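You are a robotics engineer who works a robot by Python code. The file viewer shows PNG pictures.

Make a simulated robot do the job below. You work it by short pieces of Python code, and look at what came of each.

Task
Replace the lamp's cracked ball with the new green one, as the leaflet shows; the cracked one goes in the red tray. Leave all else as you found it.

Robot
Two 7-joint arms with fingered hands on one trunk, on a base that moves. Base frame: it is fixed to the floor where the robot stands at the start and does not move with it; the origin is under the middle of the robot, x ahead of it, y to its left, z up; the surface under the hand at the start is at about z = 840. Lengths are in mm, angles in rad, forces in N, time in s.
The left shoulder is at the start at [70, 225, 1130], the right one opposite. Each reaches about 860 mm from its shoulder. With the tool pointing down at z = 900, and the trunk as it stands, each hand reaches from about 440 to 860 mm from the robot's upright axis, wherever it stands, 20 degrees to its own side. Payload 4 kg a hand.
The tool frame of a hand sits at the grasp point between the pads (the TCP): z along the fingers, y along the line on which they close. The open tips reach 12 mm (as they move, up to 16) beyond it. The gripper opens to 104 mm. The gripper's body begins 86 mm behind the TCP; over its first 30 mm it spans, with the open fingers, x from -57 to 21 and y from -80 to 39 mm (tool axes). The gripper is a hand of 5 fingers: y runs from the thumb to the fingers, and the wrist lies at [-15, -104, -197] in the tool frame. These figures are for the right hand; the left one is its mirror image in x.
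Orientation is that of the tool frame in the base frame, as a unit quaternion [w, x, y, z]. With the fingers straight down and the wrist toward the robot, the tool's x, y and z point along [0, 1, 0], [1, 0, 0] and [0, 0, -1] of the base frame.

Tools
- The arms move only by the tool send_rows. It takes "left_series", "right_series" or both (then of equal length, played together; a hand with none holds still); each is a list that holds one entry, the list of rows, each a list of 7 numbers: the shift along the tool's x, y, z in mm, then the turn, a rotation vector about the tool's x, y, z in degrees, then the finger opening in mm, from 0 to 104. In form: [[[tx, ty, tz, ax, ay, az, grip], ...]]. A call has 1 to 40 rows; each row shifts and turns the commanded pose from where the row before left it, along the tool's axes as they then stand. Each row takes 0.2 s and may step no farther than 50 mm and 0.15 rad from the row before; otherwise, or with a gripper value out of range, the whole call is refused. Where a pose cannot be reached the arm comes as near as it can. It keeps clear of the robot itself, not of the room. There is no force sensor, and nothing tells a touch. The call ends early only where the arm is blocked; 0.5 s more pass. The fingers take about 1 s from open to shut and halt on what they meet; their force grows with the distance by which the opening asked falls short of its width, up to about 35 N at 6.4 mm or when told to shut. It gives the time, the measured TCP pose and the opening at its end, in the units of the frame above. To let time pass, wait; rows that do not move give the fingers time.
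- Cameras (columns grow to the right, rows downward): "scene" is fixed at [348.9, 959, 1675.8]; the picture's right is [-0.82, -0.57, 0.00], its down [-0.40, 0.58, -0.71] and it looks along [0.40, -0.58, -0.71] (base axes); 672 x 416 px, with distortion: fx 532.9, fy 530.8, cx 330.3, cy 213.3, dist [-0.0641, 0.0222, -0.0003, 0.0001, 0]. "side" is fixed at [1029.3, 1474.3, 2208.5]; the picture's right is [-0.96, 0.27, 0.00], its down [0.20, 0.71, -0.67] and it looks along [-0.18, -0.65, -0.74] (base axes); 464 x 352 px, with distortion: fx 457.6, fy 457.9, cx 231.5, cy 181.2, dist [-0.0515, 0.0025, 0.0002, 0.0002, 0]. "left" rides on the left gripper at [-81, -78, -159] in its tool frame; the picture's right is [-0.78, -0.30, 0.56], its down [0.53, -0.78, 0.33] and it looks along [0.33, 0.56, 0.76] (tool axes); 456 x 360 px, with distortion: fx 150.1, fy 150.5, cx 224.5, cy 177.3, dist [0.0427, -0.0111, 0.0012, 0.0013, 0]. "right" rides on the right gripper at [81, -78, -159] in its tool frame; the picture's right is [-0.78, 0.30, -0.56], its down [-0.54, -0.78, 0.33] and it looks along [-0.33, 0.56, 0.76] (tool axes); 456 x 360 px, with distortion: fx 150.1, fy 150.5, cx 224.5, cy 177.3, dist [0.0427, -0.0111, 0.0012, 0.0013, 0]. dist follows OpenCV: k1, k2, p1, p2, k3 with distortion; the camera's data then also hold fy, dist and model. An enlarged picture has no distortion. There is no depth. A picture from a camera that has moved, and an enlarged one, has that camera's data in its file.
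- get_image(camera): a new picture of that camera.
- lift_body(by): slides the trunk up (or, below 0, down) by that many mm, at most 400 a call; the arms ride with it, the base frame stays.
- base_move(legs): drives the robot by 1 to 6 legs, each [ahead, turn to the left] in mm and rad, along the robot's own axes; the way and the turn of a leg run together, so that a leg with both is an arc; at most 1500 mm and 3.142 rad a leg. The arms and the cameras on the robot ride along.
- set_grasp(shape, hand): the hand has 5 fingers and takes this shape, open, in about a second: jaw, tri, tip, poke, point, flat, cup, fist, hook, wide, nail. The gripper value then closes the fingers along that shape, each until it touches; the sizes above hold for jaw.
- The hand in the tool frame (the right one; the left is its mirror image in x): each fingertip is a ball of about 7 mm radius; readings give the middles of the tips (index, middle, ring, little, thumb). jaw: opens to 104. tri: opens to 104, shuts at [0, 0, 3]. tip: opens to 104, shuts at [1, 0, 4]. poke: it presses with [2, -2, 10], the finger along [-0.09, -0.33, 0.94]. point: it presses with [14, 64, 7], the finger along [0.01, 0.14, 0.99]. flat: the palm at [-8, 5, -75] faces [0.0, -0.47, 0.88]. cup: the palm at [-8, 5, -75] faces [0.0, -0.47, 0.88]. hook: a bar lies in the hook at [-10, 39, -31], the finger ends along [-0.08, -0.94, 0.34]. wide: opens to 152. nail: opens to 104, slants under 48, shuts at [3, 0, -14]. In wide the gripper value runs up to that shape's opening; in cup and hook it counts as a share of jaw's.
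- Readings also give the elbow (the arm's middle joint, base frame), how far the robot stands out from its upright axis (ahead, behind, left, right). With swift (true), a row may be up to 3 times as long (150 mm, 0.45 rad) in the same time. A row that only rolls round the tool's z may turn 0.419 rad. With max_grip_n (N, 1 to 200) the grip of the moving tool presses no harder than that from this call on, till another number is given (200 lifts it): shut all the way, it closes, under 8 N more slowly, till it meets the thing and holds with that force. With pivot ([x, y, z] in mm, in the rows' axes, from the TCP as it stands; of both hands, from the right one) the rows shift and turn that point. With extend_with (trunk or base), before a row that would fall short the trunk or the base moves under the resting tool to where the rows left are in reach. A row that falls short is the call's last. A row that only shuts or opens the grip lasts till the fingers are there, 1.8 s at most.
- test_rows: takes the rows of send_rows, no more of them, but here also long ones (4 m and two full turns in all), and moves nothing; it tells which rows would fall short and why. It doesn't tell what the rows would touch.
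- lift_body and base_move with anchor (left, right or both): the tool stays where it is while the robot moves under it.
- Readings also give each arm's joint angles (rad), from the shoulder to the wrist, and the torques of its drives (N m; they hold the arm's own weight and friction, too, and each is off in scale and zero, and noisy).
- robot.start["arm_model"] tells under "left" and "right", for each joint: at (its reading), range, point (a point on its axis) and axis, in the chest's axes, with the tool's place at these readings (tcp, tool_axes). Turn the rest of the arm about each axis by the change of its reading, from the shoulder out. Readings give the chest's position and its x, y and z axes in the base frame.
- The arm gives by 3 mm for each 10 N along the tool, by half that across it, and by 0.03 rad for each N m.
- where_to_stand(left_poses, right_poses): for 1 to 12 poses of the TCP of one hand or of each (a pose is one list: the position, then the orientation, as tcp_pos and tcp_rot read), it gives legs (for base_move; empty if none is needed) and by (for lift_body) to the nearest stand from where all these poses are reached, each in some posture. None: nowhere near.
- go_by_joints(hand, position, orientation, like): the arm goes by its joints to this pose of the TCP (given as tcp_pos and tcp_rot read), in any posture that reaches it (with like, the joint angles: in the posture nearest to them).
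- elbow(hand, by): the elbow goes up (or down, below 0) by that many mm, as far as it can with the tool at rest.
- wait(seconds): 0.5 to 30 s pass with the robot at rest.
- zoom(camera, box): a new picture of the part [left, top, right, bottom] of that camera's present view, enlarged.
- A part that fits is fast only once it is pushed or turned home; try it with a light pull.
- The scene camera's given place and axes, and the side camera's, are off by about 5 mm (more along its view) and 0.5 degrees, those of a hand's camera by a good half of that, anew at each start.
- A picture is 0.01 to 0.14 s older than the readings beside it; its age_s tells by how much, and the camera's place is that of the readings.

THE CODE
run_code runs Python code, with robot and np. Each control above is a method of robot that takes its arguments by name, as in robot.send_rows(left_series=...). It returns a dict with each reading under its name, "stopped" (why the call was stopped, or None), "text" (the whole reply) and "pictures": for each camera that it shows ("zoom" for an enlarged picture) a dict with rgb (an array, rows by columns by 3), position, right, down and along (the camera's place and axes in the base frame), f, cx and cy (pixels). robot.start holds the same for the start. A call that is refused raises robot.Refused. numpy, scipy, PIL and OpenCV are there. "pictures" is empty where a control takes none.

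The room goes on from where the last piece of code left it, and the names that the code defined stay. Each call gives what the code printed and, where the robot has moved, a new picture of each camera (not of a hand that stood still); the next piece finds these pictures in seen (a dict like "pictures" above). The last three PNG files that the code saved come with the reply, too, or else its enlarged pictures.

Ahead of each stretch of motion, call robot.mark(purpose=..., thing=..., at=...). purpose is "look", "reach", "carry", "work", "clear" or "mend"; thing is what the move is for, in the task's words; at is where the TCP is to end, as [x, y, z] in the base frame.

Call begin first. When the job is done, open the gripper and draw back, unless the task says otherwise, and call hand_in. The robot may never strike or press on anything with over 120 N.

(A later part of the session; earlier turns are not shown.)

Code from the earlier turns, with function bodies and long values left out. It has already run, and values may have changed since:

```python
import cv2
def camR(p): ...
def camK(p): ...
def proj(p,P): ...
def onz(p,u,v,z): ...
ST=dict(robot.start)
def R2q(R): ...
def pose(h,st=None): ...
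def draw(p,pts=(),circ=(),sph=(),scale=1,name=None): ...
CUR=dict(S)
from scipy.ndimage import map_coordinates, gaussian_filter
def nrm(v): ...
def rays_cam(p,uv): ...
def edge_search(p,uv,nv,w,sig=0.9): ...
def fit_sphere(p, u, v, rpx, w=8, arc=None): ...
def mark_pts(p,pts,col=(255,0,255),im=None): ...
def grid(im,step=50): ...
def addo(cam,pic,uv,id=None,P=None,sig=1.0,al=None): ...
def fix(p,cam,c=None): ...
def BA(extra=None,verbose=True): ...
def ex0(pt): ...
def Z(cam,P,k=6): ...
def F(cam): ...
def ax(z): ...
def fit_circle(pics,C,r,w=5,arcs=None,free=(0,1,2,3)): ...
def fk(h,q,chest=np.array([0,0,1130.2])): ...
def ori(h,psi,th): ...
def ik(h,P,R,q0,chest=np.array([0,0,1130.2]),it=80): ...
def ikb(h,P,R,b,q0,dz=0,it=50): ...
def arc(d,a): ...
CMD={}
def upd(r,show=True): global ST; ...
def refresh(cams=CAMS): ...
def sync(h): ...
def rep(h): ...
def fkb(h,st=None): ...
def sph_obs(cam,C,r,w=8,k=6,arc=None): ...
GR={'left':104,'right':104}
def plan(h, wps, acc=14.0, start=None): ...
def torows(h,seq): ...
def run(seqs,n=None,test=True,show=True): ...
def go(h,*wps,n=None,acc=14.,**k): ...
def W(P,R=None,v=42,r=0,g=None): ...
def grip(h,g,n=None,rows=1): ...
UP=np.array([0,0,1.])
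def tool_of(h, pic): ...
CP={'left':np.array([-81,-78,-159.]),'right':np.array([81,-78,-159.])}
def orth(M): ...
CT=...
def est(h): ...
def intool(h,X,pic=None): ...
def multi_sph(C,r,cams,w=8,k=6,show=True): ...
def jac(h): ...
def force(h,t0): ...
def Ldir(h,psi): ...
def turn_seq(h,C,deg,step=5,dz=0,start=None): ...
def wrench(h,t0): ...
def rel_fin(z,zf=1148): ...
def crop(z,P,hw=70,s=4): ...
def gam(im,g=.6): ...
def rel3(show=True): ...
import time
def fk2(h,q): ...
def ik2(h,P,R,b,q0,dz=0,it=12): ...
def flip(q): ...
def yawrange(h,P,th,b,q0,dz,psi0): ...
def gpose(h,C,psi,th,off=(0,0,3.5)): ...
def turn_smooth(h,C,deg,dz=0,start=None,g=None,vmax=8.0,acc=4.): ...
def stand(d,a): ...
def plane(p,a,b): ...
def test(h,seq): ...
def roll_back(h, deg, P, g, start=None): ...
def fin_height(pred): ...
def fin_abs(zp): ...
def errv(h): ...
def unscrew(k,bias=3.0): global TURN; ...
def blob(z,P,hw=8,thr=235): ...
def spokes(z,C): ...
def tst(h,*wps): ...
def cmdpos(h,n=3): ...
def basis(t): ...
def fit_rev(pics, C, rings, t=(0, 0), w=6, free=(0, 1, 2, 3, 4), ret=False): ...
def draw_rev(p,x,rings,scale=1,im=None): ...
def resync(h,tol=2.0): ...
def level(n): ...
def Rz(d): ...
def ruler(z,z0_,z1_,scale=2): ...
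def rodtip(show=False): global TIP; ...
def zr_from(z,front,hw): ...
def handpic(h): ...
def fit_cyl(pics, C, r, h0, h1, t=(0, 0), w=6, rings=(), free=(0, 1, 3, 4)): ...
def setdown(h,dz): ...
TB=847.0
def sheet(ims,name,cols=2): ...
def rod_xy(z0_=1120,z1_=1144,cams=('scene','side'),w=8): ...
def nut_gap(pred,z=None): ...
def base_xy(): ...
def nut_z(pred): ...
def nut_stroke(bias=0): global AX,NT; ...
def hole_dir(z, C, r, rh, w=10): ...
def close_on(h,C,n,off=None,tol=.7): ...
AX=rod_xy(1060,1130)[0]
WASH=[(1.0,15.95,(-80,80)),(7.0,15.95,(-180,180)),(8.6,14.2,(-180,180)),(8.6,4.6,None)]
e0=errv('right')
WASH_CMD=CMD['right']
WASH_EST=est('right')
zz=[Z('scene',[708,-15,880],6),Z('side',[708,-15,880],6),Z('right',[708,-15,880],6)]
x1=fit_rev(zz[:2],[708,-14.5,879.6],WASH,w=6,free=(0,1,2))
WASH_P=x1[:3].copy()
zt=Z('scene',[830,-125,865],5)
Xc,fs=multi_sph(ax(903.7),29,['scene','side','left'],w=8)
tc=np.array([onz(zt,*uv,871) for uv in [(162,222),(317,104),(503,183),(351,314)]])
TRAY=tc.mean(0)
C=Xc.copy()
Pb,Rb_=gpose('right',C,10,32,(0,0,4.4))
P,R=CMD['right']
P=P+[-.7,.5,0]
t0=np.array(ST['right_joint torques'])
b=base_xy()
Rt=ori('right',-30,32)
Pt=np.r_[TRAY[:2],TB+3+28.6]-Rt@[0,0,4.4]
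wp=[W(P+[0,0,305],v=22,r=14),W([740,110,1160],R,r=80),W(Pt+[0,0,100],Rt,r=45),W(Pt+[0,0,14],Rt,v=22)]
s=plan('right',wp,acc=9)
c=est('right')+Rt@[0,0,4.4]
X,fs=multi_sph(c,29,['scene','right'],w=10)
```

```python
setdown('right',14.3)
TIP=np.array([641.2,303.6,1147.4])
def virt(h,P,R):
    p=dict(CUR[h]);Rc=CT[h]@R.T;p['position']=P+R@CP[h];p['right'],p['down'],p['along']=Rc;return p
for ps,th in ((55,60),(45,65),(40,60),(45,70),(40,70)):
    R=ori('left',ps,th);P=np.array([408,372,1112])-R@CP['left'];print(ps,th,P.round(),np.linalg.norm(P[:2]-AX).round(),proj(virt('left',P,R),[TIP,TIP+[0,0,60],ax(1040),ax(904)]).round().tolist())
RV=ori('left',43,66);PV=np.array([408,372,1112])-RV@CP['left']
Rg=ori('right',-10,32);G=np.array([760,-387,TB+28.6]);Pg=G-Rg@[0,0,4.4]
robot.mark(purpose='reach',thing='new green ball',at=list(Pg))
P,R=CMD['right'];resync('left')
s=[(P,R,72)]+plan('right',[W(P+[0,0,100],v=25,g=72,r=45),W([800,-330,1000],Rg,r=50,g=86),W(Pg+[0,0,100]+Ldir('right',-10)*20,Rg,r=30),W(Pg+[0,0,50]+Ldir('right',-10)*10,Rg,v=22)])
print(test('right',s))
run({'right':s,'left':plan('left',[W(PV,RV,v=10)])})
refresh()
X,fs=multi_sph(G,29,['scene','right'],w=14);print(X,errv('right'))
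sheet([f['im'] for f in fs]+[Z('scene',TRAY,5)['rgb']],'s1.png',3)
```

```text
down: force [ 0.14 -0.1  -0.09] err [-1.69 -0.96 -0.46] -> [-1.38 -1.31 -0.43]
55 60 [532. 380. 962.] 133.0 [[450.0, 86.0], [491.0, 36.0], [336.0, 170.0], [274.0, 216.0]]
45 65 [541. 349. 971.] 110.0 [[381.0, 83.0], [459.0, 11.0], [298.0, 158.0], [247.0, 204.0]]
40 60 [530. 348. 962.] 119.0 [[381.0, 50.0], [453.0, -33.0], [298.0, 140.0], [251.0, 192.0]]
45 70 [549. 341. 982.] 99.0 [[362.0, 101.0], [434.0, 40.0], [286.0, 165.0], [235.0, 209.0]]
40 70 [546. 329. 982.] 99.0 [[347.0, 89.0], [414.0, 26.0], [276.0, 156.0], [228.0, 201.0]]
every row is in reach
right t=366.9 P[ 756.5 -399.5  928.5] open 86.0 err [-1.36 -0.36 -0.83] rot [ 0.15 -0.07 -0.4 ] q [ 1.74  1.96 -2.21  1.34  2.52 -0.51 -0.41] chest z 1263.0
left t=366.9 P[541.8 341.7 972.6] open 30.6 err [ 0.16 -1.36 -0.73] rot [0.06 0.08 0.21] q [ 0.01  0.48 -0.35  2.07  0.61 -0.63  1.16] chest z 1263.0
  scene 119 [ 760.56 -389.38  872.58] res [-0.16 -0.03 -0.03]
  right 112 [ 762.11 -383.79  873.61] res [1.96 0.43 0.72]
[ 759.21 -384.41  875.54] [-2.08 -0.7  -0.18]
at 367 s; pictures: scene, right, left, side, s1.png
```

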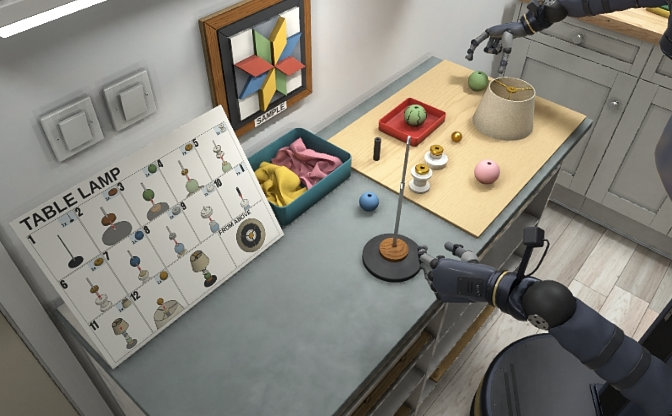

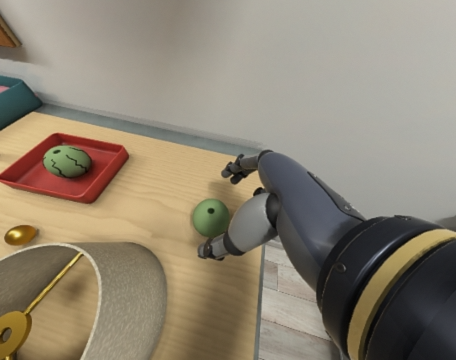

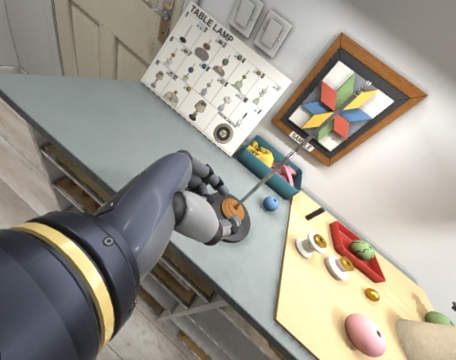

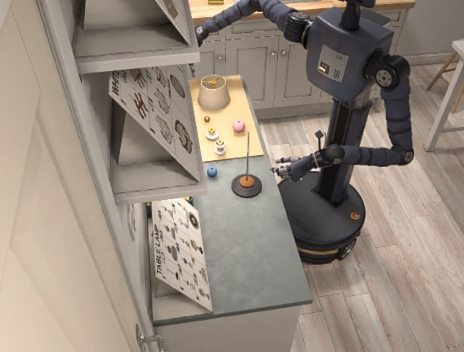

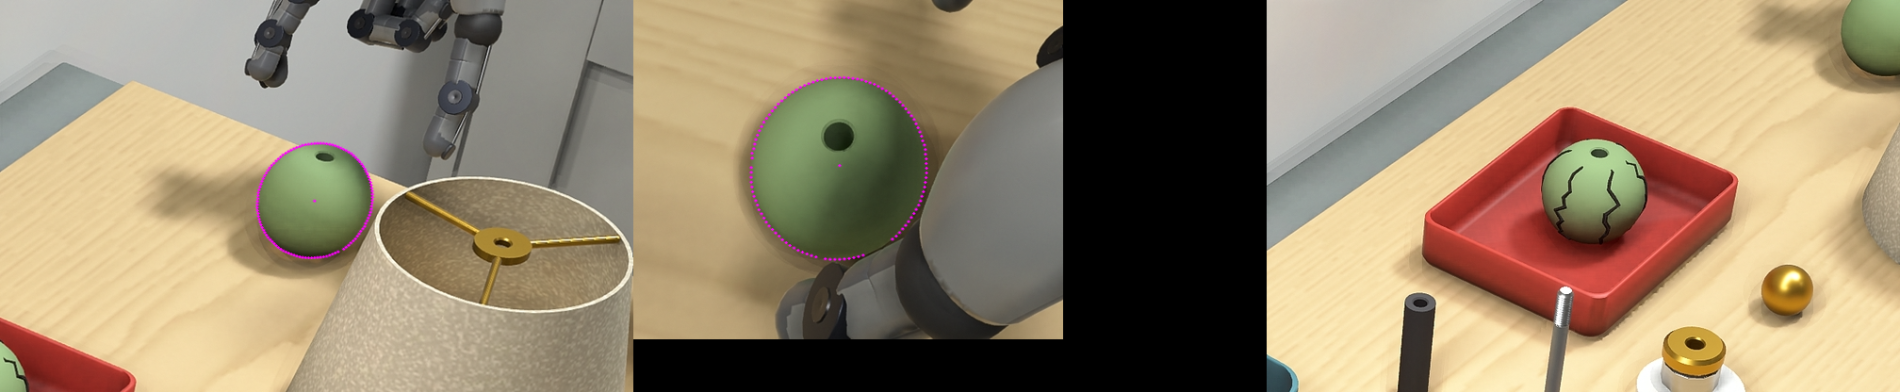

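```python
G=np.array([759.8,-384.4,875.3]);resync('right')
go('right',W(G-Rg@[0,0,4.4]-errv('right')*.6,Rg,v=16))
close_on('right',G,10,off=(0,0,4.4),tol=1.0)
refresh()
X,fs=multi_sph(G,29,['scene','right'],w=10);print(X,errv('right'),ST['right_fingertips'])
def ball_axis(f,X,r=29,hh=28.55,rh=4.5,w=12):
    z=f['z'];Cr=f['o']+f['dw']*((X-f['o'])@f['dw'])
    x,e=fit_circle([z],Cr+[0,0,hh],rh,w=w,free=(0,1));d=x[:3]-Cr
    return nrm(d),draw(z,circ=[(x[:3],rh)])
n_,im=ball_axis(fs[1],X);print(np.degrees(n_[:2]))
sheet([fs[0]['im'],im],'s1.png',2)
```

```text
resync right [-2.38 -0.39 -0.9 ]
right t=368.1 P[ 758.7 -386.6  880.9] open 86.0 err [-0.52 -0.09  2.3 ] rot [ 0.15 -0.07 -0.4 ] q [ 2.02  1.96 -2.49  1.29  2.48 -0.47 -0.44] chest z 1257.8
  centring [ 0.55 -0.58 -1.64]
right t=370.3 P[ 759.7 -386.7  878. ] open 51.6 err [-0.07  0.39  1.05] rot [-0.01  0.08 -0.28] q [ 2.04  1.96 -2.51  1.28  2.48 -0.47 -0.45] chest z 1257.9
   [9.2, 30.0, 4.4] [-0.4, -36.8, 3.0]
  scene 104 [ 758.72 -388.84  872.79] res [-0.1  -0.03 -0.  ]
  right 75 [ 759.64 -384.9   873.48] res [1.11 0.37 0.47]
[ 757.75 -385.3   874.88] [-0.2   0.07  1.14] [[9.2, 30.0, 4.4], [-9.2, 31.1, 4.3], [-24.9, -7.4, -56.2], [-36.8, -8.7, -61.8], [-0.4, -36.8, 3.0]]
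[-3.25 -0.08]
at 370 s; pictures: scene, right, side, s1.png
```

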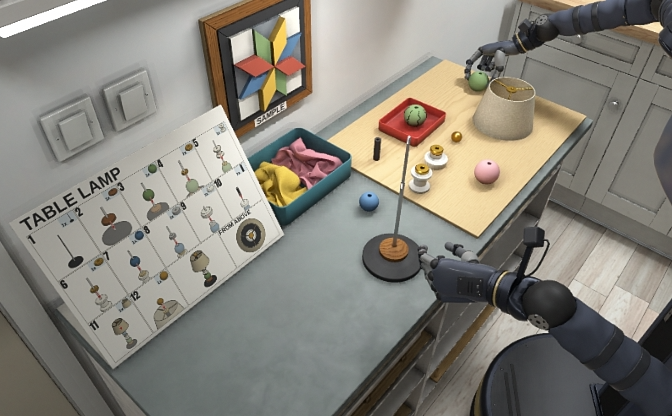

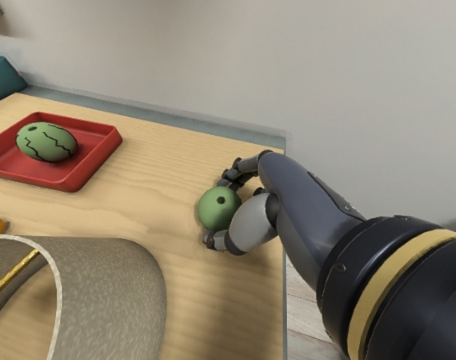

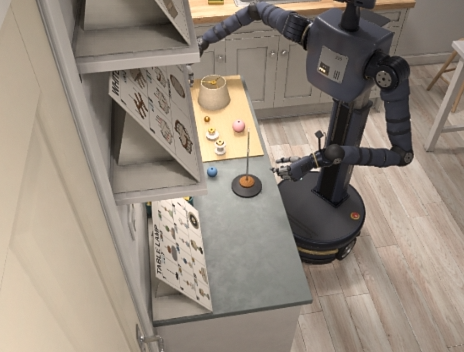

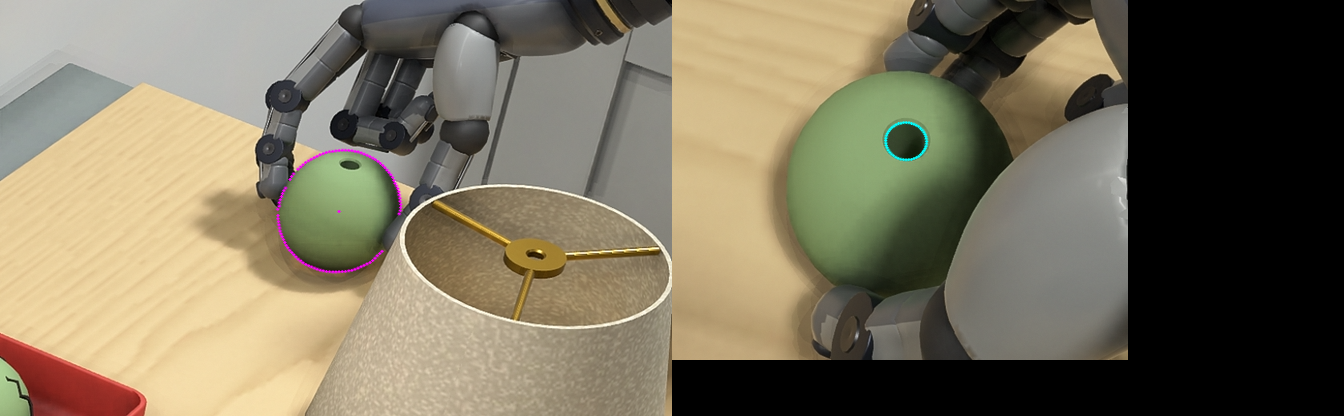

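```python
robot.mark(purpose='carry',thing='new green ball',at=[641,304,908])
resync('right');P,R=CMD['right']
Rh=Rz(20)@level(nrm([-.05,0,1]))@R
offb=R.T@(X-est('right'));print(offb)
Ph=TIP+[0,0,28.6+11]-Rh@offb
wp=[W(P+[0,0,130],v=28,r=60),W([760,-120,1120],R,r=100),W([670,200,1205],Rh,r=50),W(Ph+[0,0,6],Rh,r=6,v=25),W(Ph,Rh,v=10)]
s=plan('right',wp,acc=10);print(len(s),test('right',s));run({'right':s})
refresh()
c=est('right')+Rh@offb
X,fs=multi_sph(c,29,['scene','side','right','left'],w=12,k=6);print(X,X-c,errv('right'))
zl=Z('left',TIP+[0,0,6],6)
sheet([f['im'] for f in fs]+[draw(zl,pts=[TIP])],'s1.png',3)
```

```text
[-0.66 -2.18  3.34]
26 every row is in reach
right t=376.0 P[ 647.3  301.  1190.9] open 48.8 err [ 3.6  -1.84  0.82] rot [ 0.22 -0.17 -0.15] q [ 1.46  0.51 -1.14  1.89  0.93 -1.52  1.77] chest z 1262.6
  scene 105 [ 645.82  299.65 1184.25] res [-0.16 -0.11  0.06]
  side 106 [ 642.04  291.14 1176.01] res [ 0.45  0.11 -0.29]
  right 77 [ 645.34  303.05 1185.6 ] res [0.16 1.28 0.23]
  left 66 [ 644.03  301.64 1186.12] res [-0.31 -0.32  0.69]
[ 645.09  301.73 1185.66] [ 1.36 -0.13 -2.45] [ 2.96 -2.19  1.4 ]
at 376 s; pictures: scene, right, side, s1.png
```

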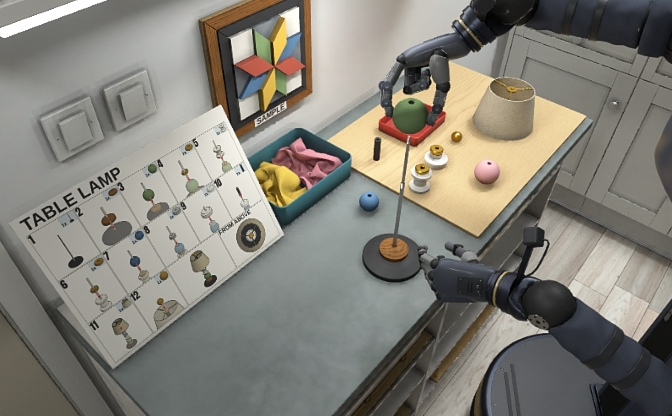

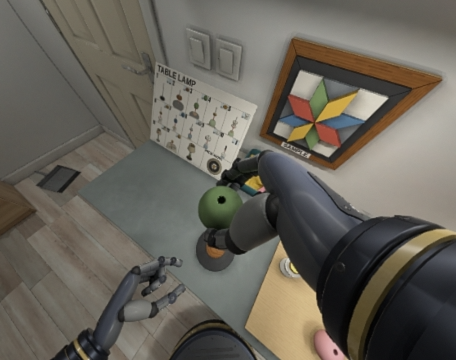

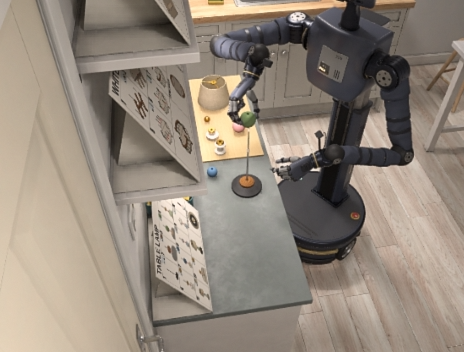

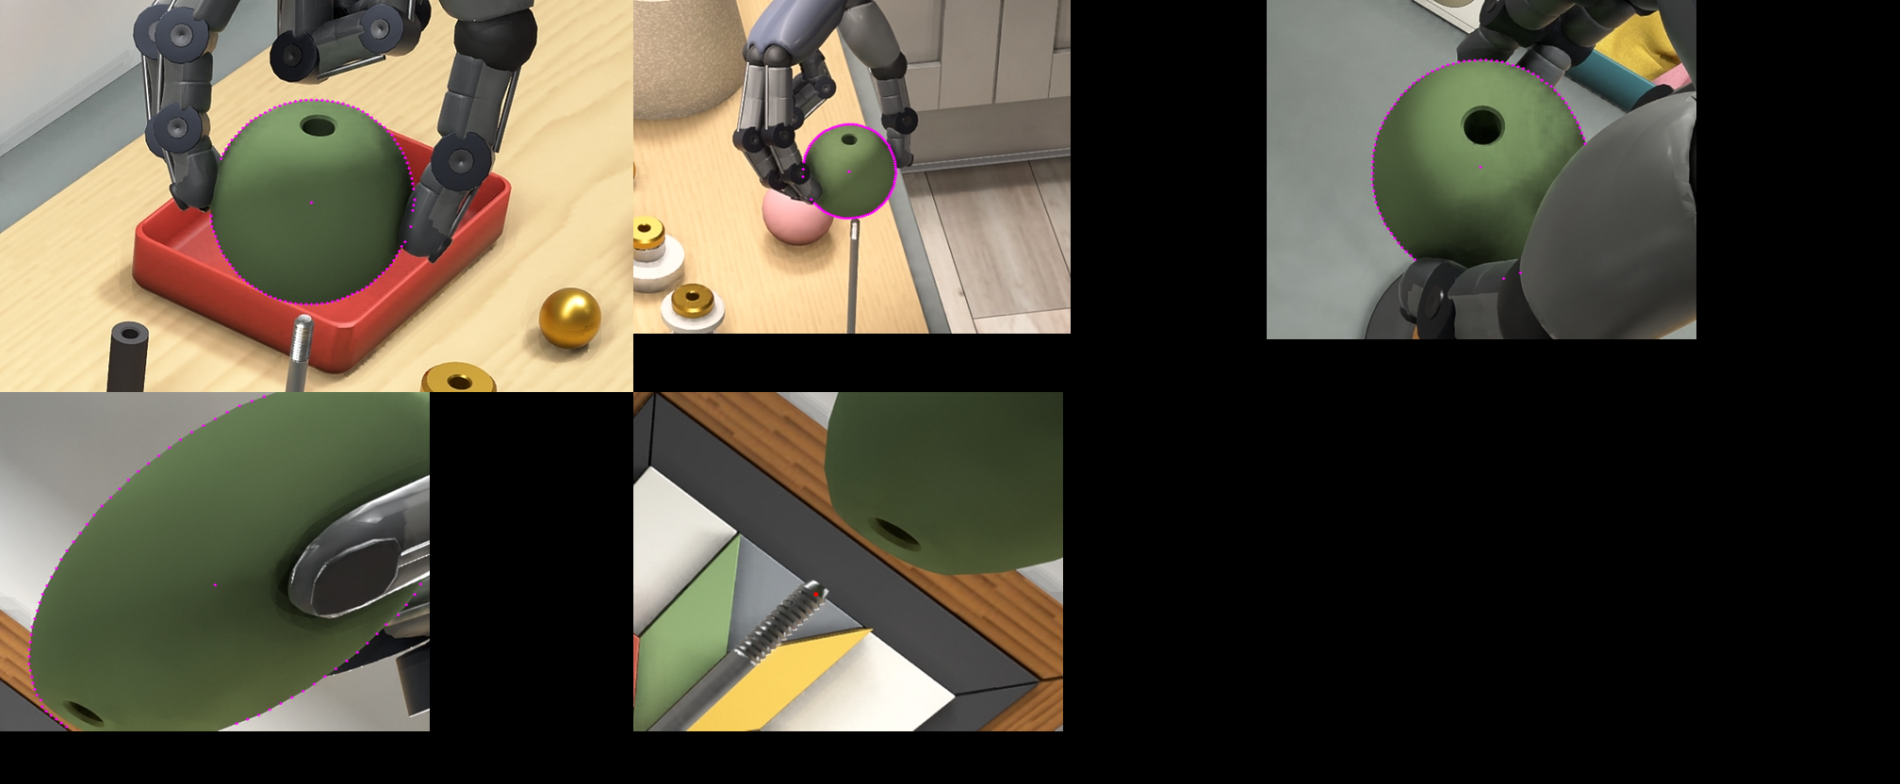

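```python
def upview(z,P,mm=30,s=12):
    # upright virtual camera aimed at P; s px per mm at P
    o=np.array(z['position']);d=np.array(P)-o;L=np.linalg.norm(d);d/=L;r=nrm(np.cross(d,UP));dn=np.cross(d,r);N=int(mm*s)
    v=dict(position=o,right=r,down=dn,along=d,f=s*L,cx=(N-1)/2,cy=(N-1)/2,cam=z['cam'])
    Hh=camK(z)@camR(z)@camR(v).T@np.linalg.inv(camK(v))
    v['rgb']=cv2.warpPerspective(z['rgb'].astype(np.uint8),Hh,(N,N),flags=cv2.INTER_CUBIC|cv2.WARP_INVERSE_MAP);return v
def shifted(z,dv):
    q=dict(z);q['position']=np.array(z['position'])+dv;return q
RODR=[(0,1.9,(-180,180))]
def draw_rod(v,T,im=None):
    im=v['rgb'].copy() if im is None else im
    d=nrm(np.cross(T-v['position'],UP))
    for hh in np.arange(-1.2,-30,-1.5):
        for sg in(-1,1):
            u=proj(v,T+UP*hh+sg*3*d);cv2.circle(im,(int(u[0]*16),int(u[1]*16)),14,(0,255,255),-1,cv2.LINE_AA,4)
    t=np.linspace(0,2*np.pi,17)
    for u in proj(v,T+1.9*np.c_[np.cos(t),np.sin(t),0*t]):cv2.circle(im,(int(u[0]*16),int(u[1]*16)),14,(0,255,255),-1,cv2.LINE_AA,4)
    return im
vs=[upview(Z(c,TIP,6),TIP,48,10) for c in('scene','side','left')]
print(rod_xy(1095,1128)[:2],rod_xy(1095,1128,cams=('scene','left'))[:2])
sheet([draw_rod(v,TIP) for v in vs],'s1.png',3)
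n_,im=ball_axis(fs[2],X);print('axis by right cam',np.degrees(n_[:2]))
n2,im2=ball_axis(fs[0],X,w=6);print('axis by scene cam',np.degrees(n2[:2]))
```

```text
(array([641.17, 303.38]), np.float64(0.75)) (array([641.09, 304.1 ]), np.float64(0.5))
axis by right cam [ 0.19 -0.41]
axis by scene cam [-1.52  6.53]
at 376 s; pictures: s1.png
```

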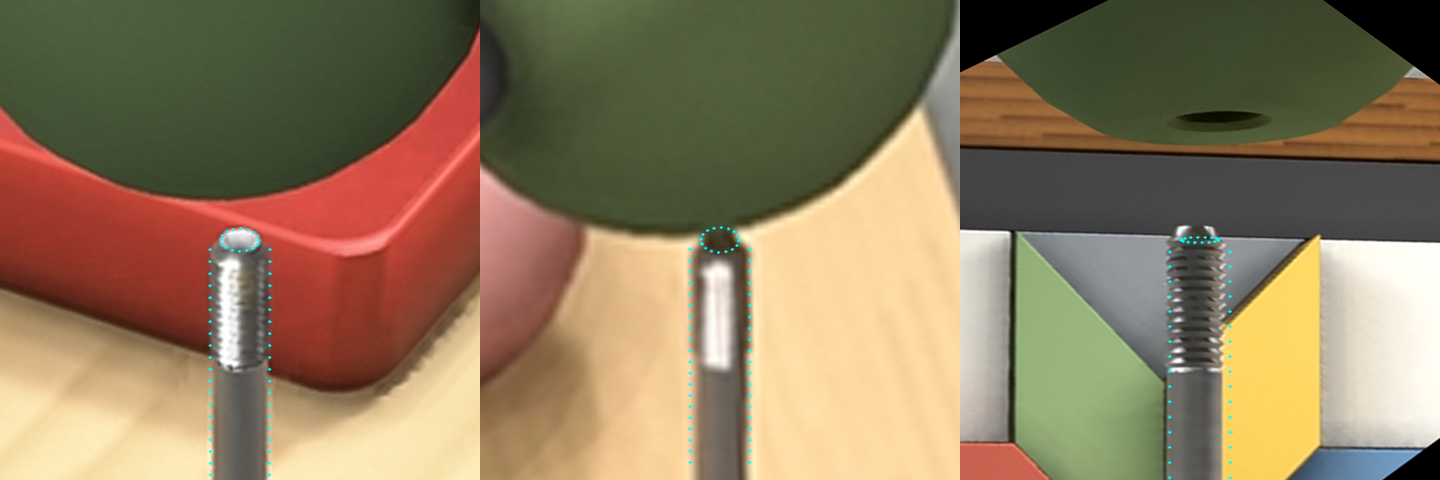

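```python
TIP=np.array([641.2,303.5,1147.4]);AX=TIP[:2].copy()
def nudge(d,v=4,Q=None,piv=None,h='right'):
    P,R=CMD[h]
    if Q is not None: P=piv+Q@(P-piv);R=Q@R
    go(h,W(P+np.array(d,float),R,v=v),show=False);print('  err',errv(h))
def views(P=None,mm=48,extra=()):
    P=TIP if P is None else P
    vs=[upview(Z(c,P,6),P,mm,480/mm) for c in('scene','side','left')];sheet([draw_rod(v,TIP) for v in vs]+list(extra),'s1.png',3);return vs
nudge([-3.9,2.4,-6.5])
refresh()
X,fs=multi_sph(X+[-3.9,2.4,-6.5],29,['scene','side','left'],w=10);print(X,X-TIP)
vs=views()
```

```text
err [ 2.31 -0.36  1.15]
  scene 107 [ 642.39  304.65 1178.89] res [-0.07  0.   -0.05]
  side 107 [ 639.17  295.6  1170.75] res [ 0.27  0.01 -0.11]
  left 72 [ 640.98  305.52 1180.52] res [-0.38 -0.08  1.24]
[ 642.13  305.38 1179.5 ] [ 0.93  1.88 32.1 ]
at 377 s; pictures: scene, right, side, s1.png
```

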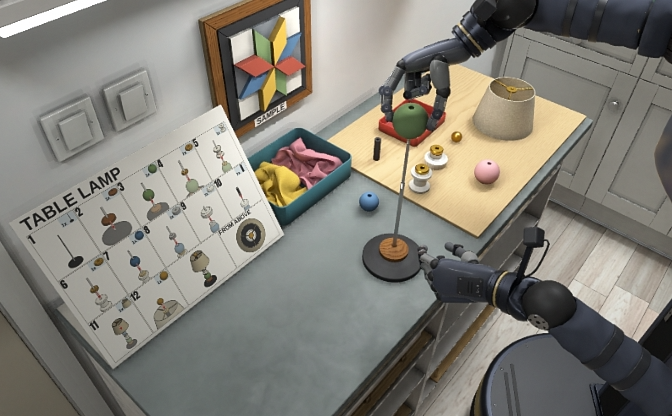

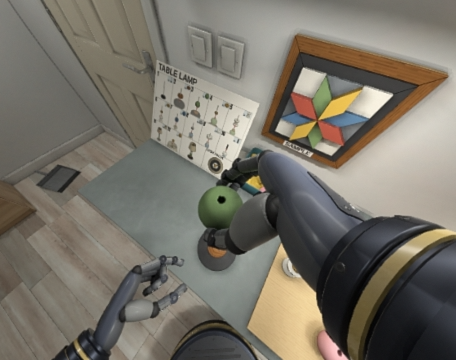

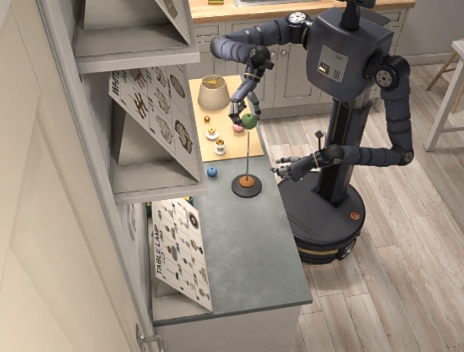

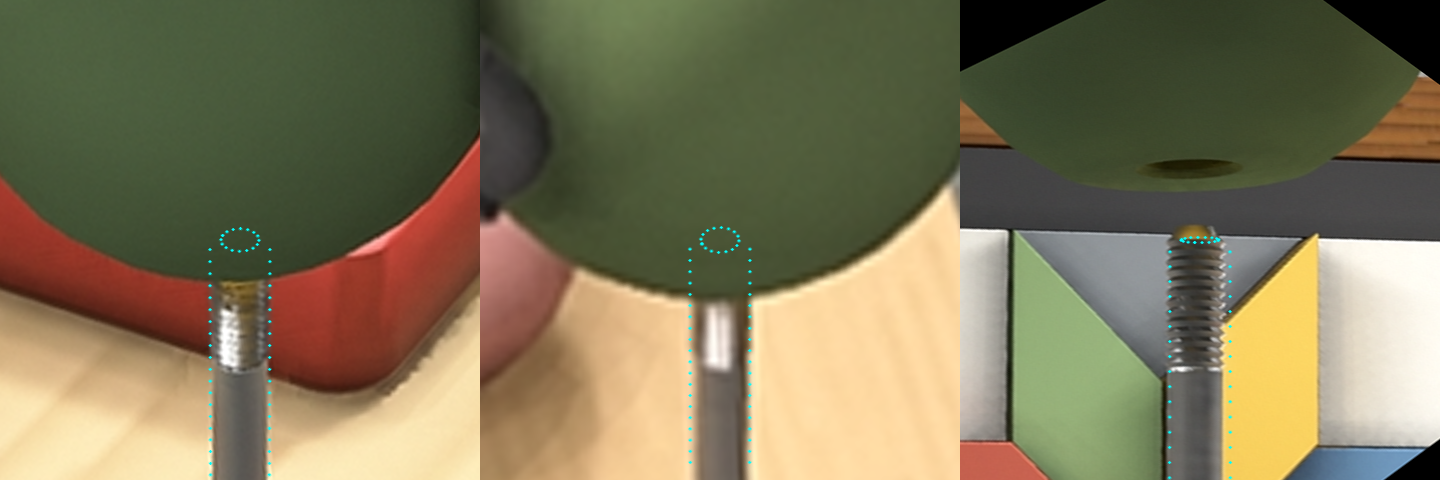

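```python
def slide(d,v=12,h='right',first=None):
    P,R=CMD[h];t0=np.array(ST[h+'_joint torques']);d=np.array(d,float);wp=[]
    if first: wp=[W(P+[d[0],d[1],-first],R,v=4,r=2)]
    go(h,*wp,W(P+d,R,v=v),show=False,acc=6);print('  err',errv(h),'dF',force(h,t0)[0],'z',pose(h)[0][2])
slide([-.9,-1.1,-14],v=4,first=3)
assert errv('right')[2]<4
slide([0,0,-62],v=12)
refresh()
X,fs=multi_sph(ax(X[2]-76),29,['scene','side','left'],w=10);print(X,X-TIP,base_xy(),rod_xy(1136,1146)[:2])
vs=views(ax(1125),70,[gam(Z('right',ax(1130),6)['rgb'])])
```

```text
err [ 2.61 -0.39  1.38] dF [-0.15 -0.36 -0.06] z 1169.9
  err [1.66 1.12 1.28] dF [-1.54 -0.03 -0.35] z 1108.5
  scene 101 [ 640.26  304.18 1103.2 ] res [-0.08 -0.09  0.06]
  side 101 [ 637.32  295.55 1094.35] res [ 0.24  0.21 -0.31]
  left 88 [ 638.98  305.06 1104.34] res [0.04 0.05 0.83]
[ 640.17  304.66 1103.47] [ -1.03   1.16 -43.93] [641.1  303.94] (array([641.14, 303.56]), np.float64(0.52))
at 380 s; pictures: scene, right, side, s1.png
```

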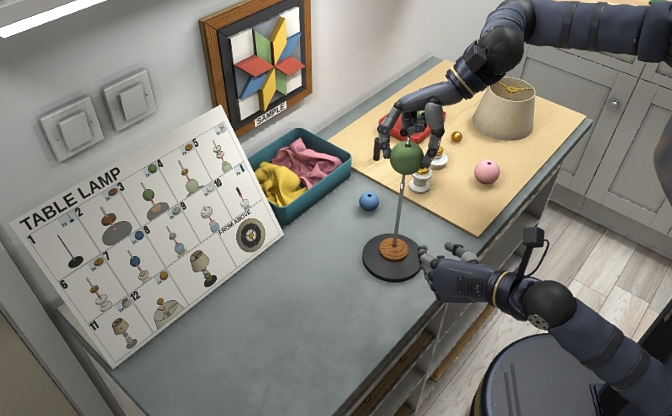

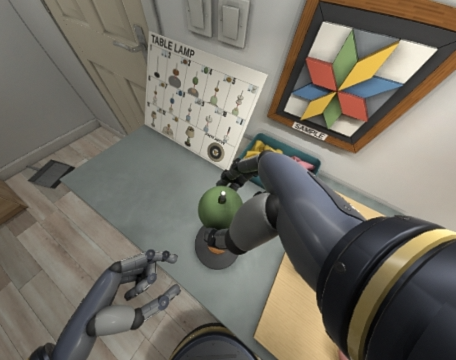

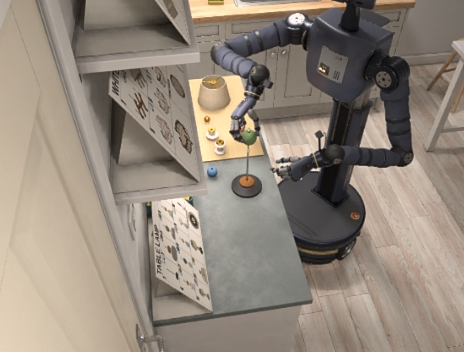

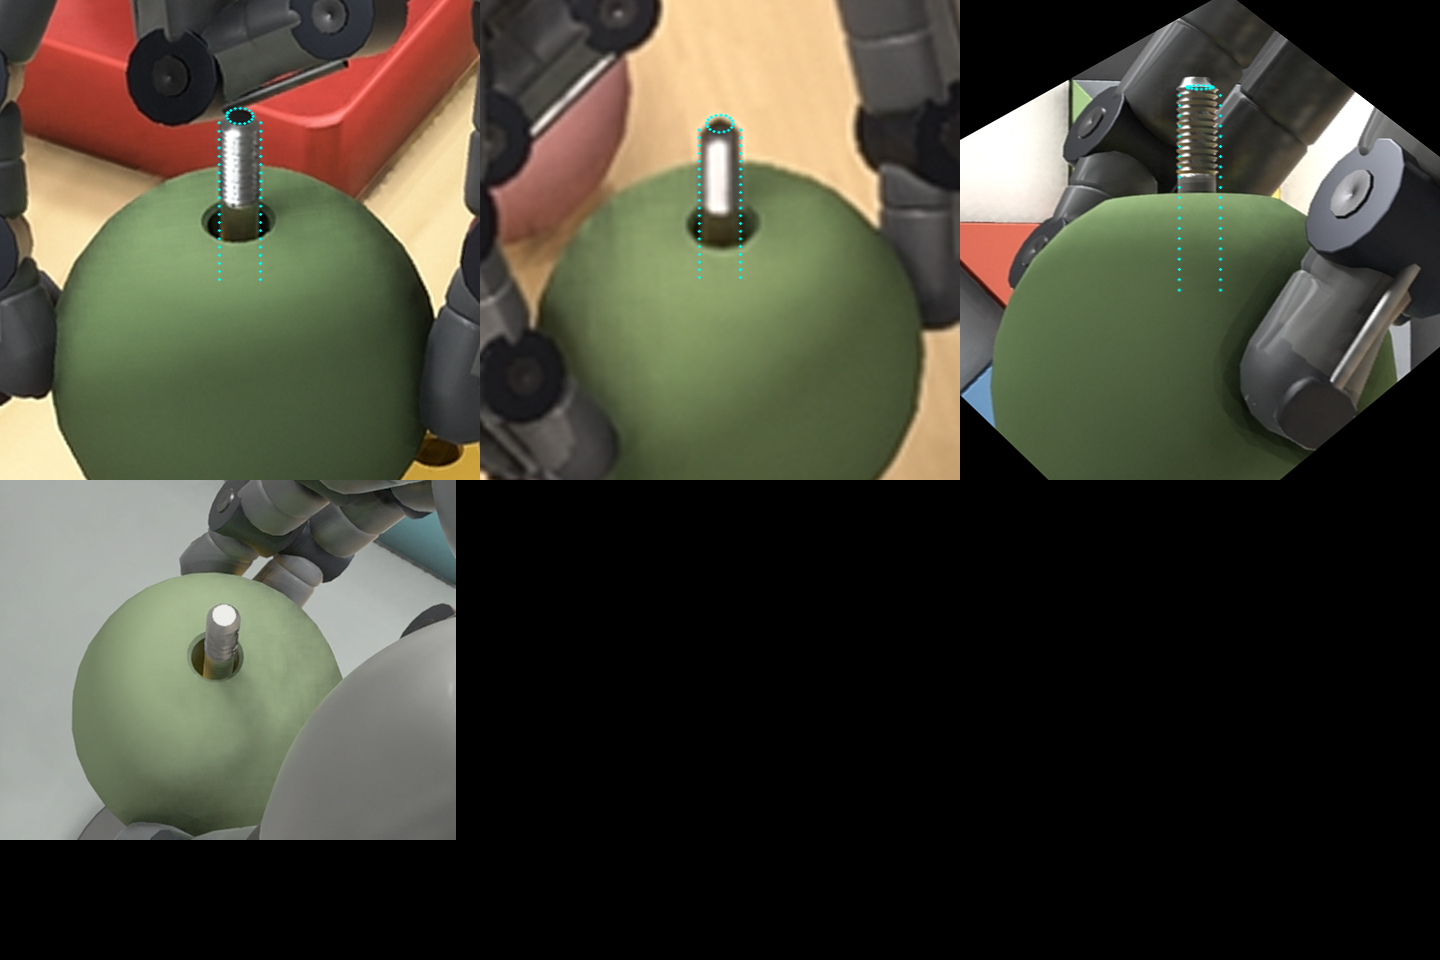

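```python
slide([1,-.9,-42],v=6,first=10)
assert errv('right')[2]<3.5
slide([0,0,-60],v=14)
assert errv('right')[2]<3.5
refresh(['scene','side','left'])
X,fs=multi_sph(ax(X[2]-102),29,['scene','side','left'],w=10);print(X,X-TIP,base_xy(),rod_xy(1095,1130)[:2])
```

```text
err [3.26 0.88 0.26] dF [-0.13 -2.88  0.59] z 1066.2
  err [ 1.99 -0.1   0.07] dF [-1.73 -2.59  0.55] z 1005.7
  scene 98 [ 641.7   302.74 1000.07] res [-0.06 -0.08  0.05]
  side 98 [638.29 294.15 990.67] res [ 0.14  0.17 -0.21]
  left 93 [ 640.64  304.23 1001.73] res [0.23 0.23 0.35]
[ 641.36  303.72 1000.94] [   0.16    0.22 -146.46] [641.1  303.94] (array([641.16, 303.68]), np.float64(0.8645833333333334))
at 383 s; pictures: scene, right, side, 1103_zoom.png, 1104_zoom.png, 1105_zoom.png
```

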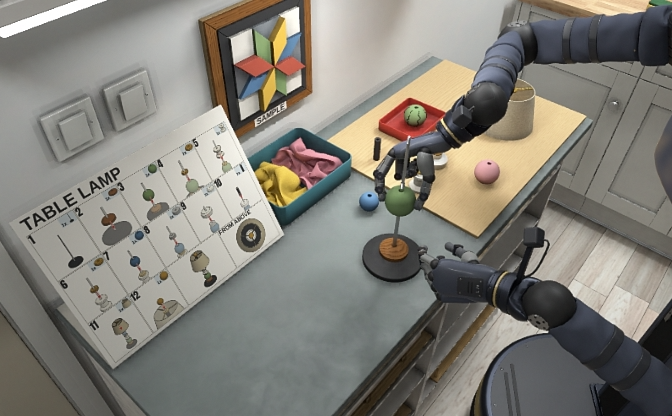

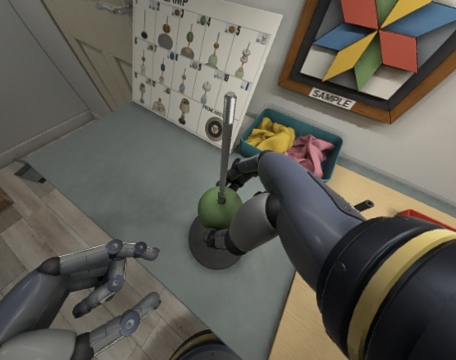

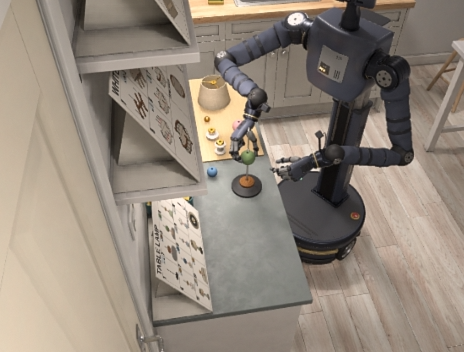

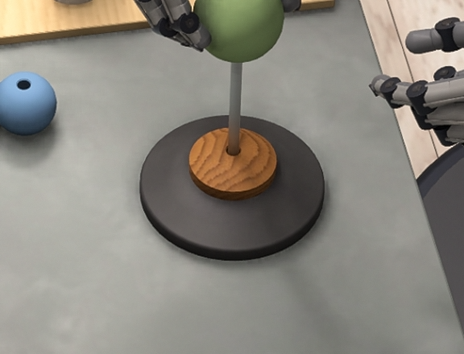

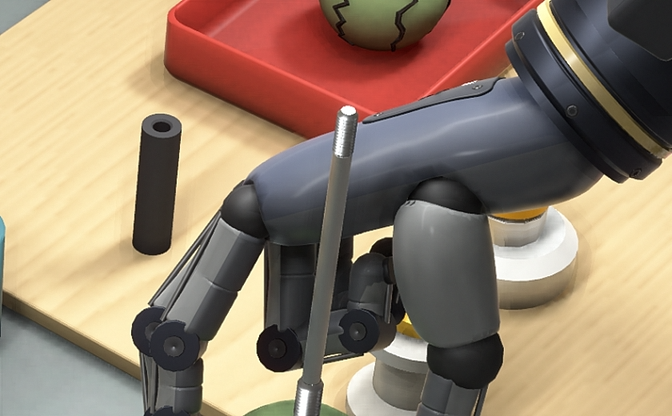

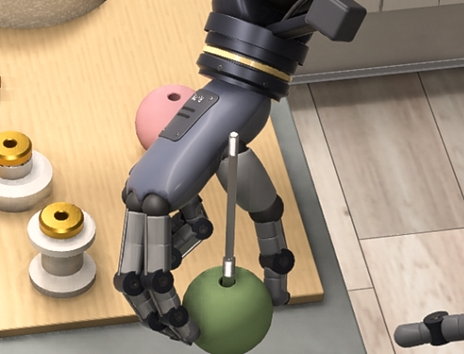

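```python
P,R=CMD['right'];t0=np.array(ST['right_joint torques'])
go('right',W(P-[0,0,88],v=18,r=3),W(P-[0,0,97.3],v=4),acc=7)
print(errv('right'))
Xg,fs=multi_sph(ax(903.7),29,['scene','side','left'],w=8);print(Xg)
assert Xg[2]<906
P,R=CMD['right'];Rw=WASH_CMD[1]
robot.mark(purpose='clear',thing='new green ball',at=[690,80,985])
s=[(P,R,80)]+plan('right',[W(P-R[:,2]*40+Ldir('right',10)*70+UP*25,R,v=25,g=80,r=45),W([700,40,985],Rw,r=30),W(WASH_CMD[0]+[0,0,70],Rw)])
run({'right':s})
robot.mark(purpose='reach',thing="lamp's lower brass washer",at=list(WASH_CMD[0]))
r=upd(robot.set_grasp(shape='tip',hand='right'));GR['right']=104
refresh();resync('right')
print(WASH_CMD[0],WASH_EST,WASH_P,errv('right'))
zz=[Z('scene',[708,-15,880],6),Z('side',[708,-15,880],6),Z('right',[708,-15,885],6)]
x1=fit_rev(zz[2:],WASH_P,WASH[2:],w=14,free=(0,1));print('washer by hand cam',x1[:3],fit_rev.q)
sheet([draw_rev(zz[2],x1,WASH),Z('scene',ax(890),6)['rgb']],'s1.png',2)
```

```text
right t=385.4 P[642.4 304.4 909.6] open 48.5 err [2.5  1.16 1.32] rot [ 0.32 -0.22 -0.25] q [ 0.98  0.52 -1.4   1.76  0.36 -1.08  1.93] chest z 1259.1
[2.33 0.75 1.22]
  scene 98 [641.88 302.65 902.2 ] res [-0.09 -0.06  0.02]
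  side 96 [637.71 293.63 891.97] res [ 0.15  0.07 -0.11]
  left 93 [641.21 305.1  904.95] res [0.43 0.49 0.33]
[641.17 304.5  904.28]
right t=389.3 P[712.6 -16.9 961.1] open 78.2 err [ 2.44 -0.21 -1.46] rot [-0.15  0.16 -0.29] q [ 0.89  1.51 -1.34  2.1   0.73 -0.51  1.54] chest z 1260.9
[710.16 -16.69 892.56] [708.03 -18.85 891.88] [708.47 -13.75 881.34] [ 2.57 -0.25 -1.14]
washer by hand cam [708.85 -11.71 881.34] 0.5666666666666667
at 396 s; pictures: scene, right, side, s1.png
```

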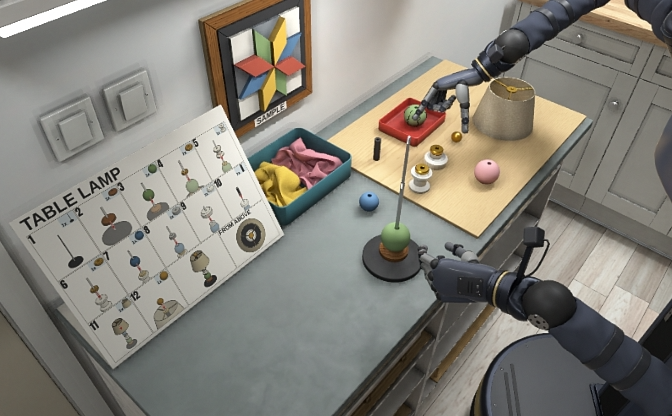

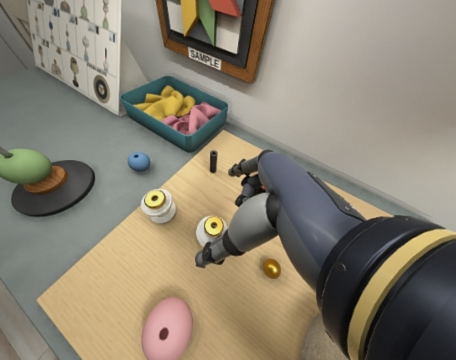

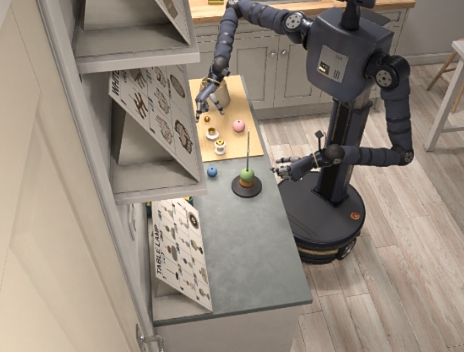

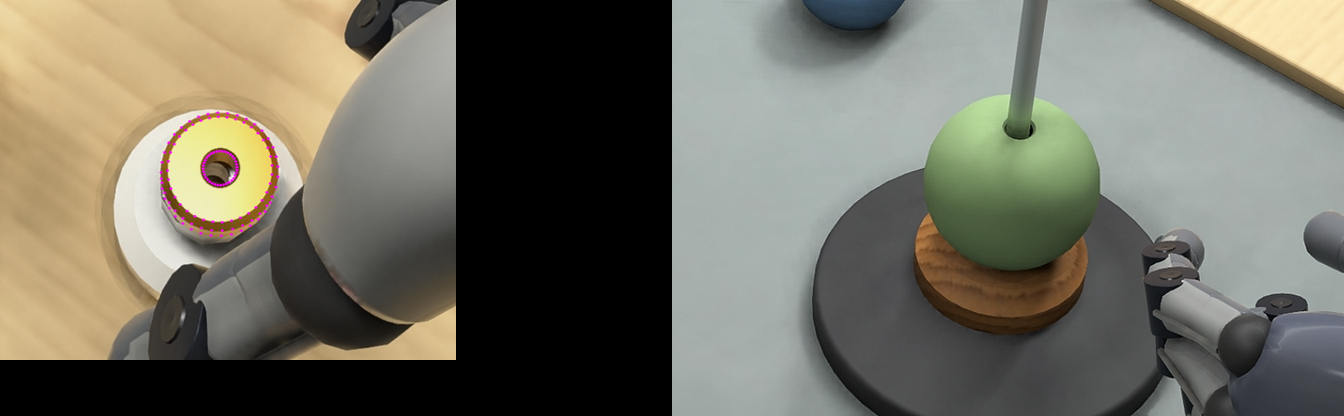

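```python
print(r['text'][:1200])
sheet([Z('scene',pose('right')[0]+[0,-20,20],5)['rgb'],Z('right',pose('right')[0],2.5)['rgb']],'s1.png',2)
```

```text
time: 390.2
left_tcp_pos: [541.7, 341.6, 972.5]
left_tcp_rot: [0.499, 0.333, 0.77, -0.216]
left_opening: 30.6
left_shape: tip
left_fingertips: [[-0.3, 21.6, 4.1], [9.2, -4.0, -46.8], [24.5, -7.1, -55.1], [36.3, -7.3, -61.0], [-0.1, -23.0, 2.1]]
left_joint angles: [0.01, 0.478, -0.353, 2.072, 0.614, -0.637, 1.164]
left_joint torques: [6.09, 2.81, 2.1, 5.69, 0.05, 0.81, -0.08]
left_elbow: [33.5, 409.1, 962.8]
right_tcp_pos: [712.7, -16.9, 961.5]
right_tcp_rot: [-0.198, 0.623, 0.738, 0.165]
right_opening: 95.5
right_shape: tip
right_fingertips: [[0.8, 55.4, 2.9], [-9.7, -2.4, -42.7], [-24.4, -6.7, -55.9], [-35.8, -8.5, -62.0], [0.2, -58.8, 2.3]]
right_joint angles: [0.887, 1.515, -1.337, 2.1, 0.73, -0.508, 1.545]
right_joint torques: [9.88, 6.06, 8.1, 0.71, -0.36, 0.44, -0.19]
right_elbow: [488.9, -396.0, 1239.4]
trunk travel left (down, up): [-755.0, 185.0]
robot x, y, heading: [133.4, 42.8, 0.502]
stands out: [546.0, 270.0, 444.0, 621.0]
chest position: [134.3, 39.6, 1260.9]
chest axes: [[0.8771, 0.4803, -0.0001], [-0.4803, 0.8771, 0.0001], [0.0001, -0.0001, 1.0]]
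at 399 s; pictures: s1.png
```

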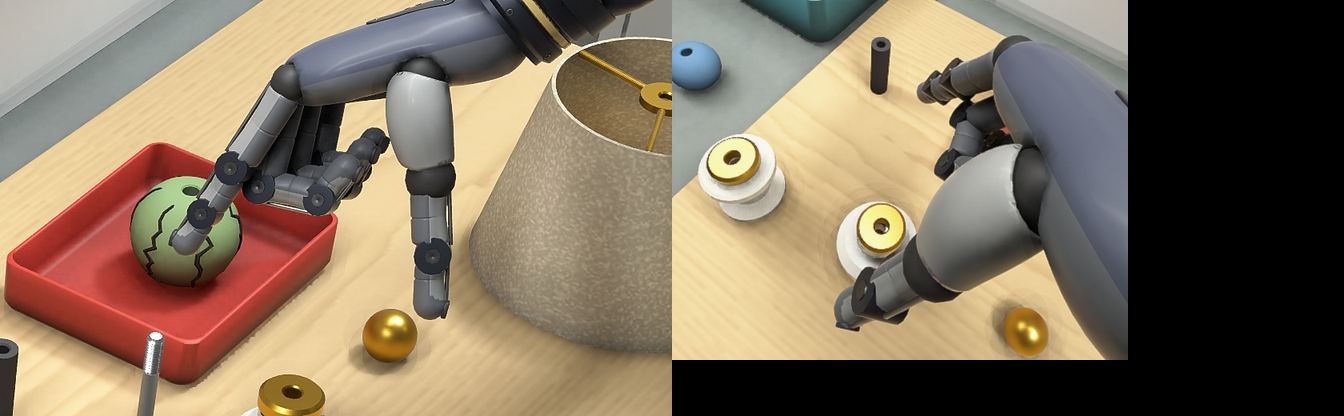

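```python
def snap():
    r=robot.get_image(camera='scene');return r['pictures']['scene']['rgb'].astype(float),r['text']
a,ta=snap();za=[Z('scene',P,6) for P in (ax(890),TRAY,[708,0,880],[760,205,858])];time.sleep(1.0);b,tb=snap();zb=[Z('scene',P,6) for P in (ax(890),TRAY,[708,0,880],[760,205,858])]
print(ta[:80],'|',tb[:80])
d=gaussian_filter(np.abs(a-b).mean(2),1);print(d.max(),np.unravel_index(d.argmax(),d.shape))
sheet([np.clip(np.abs(p['rgb'].astype(float)-q['rgb'])*5,0,255).astype(np.uint8) for p,q in zip(za,zb)]+[zb[1]['rgb'],zb[2]['rgb']],'s1.png',2)
```

```text
taken | taken
6.677031914803807 (np.int64(275), np.int64(531))
at 407 s; pictures: s1.png
```

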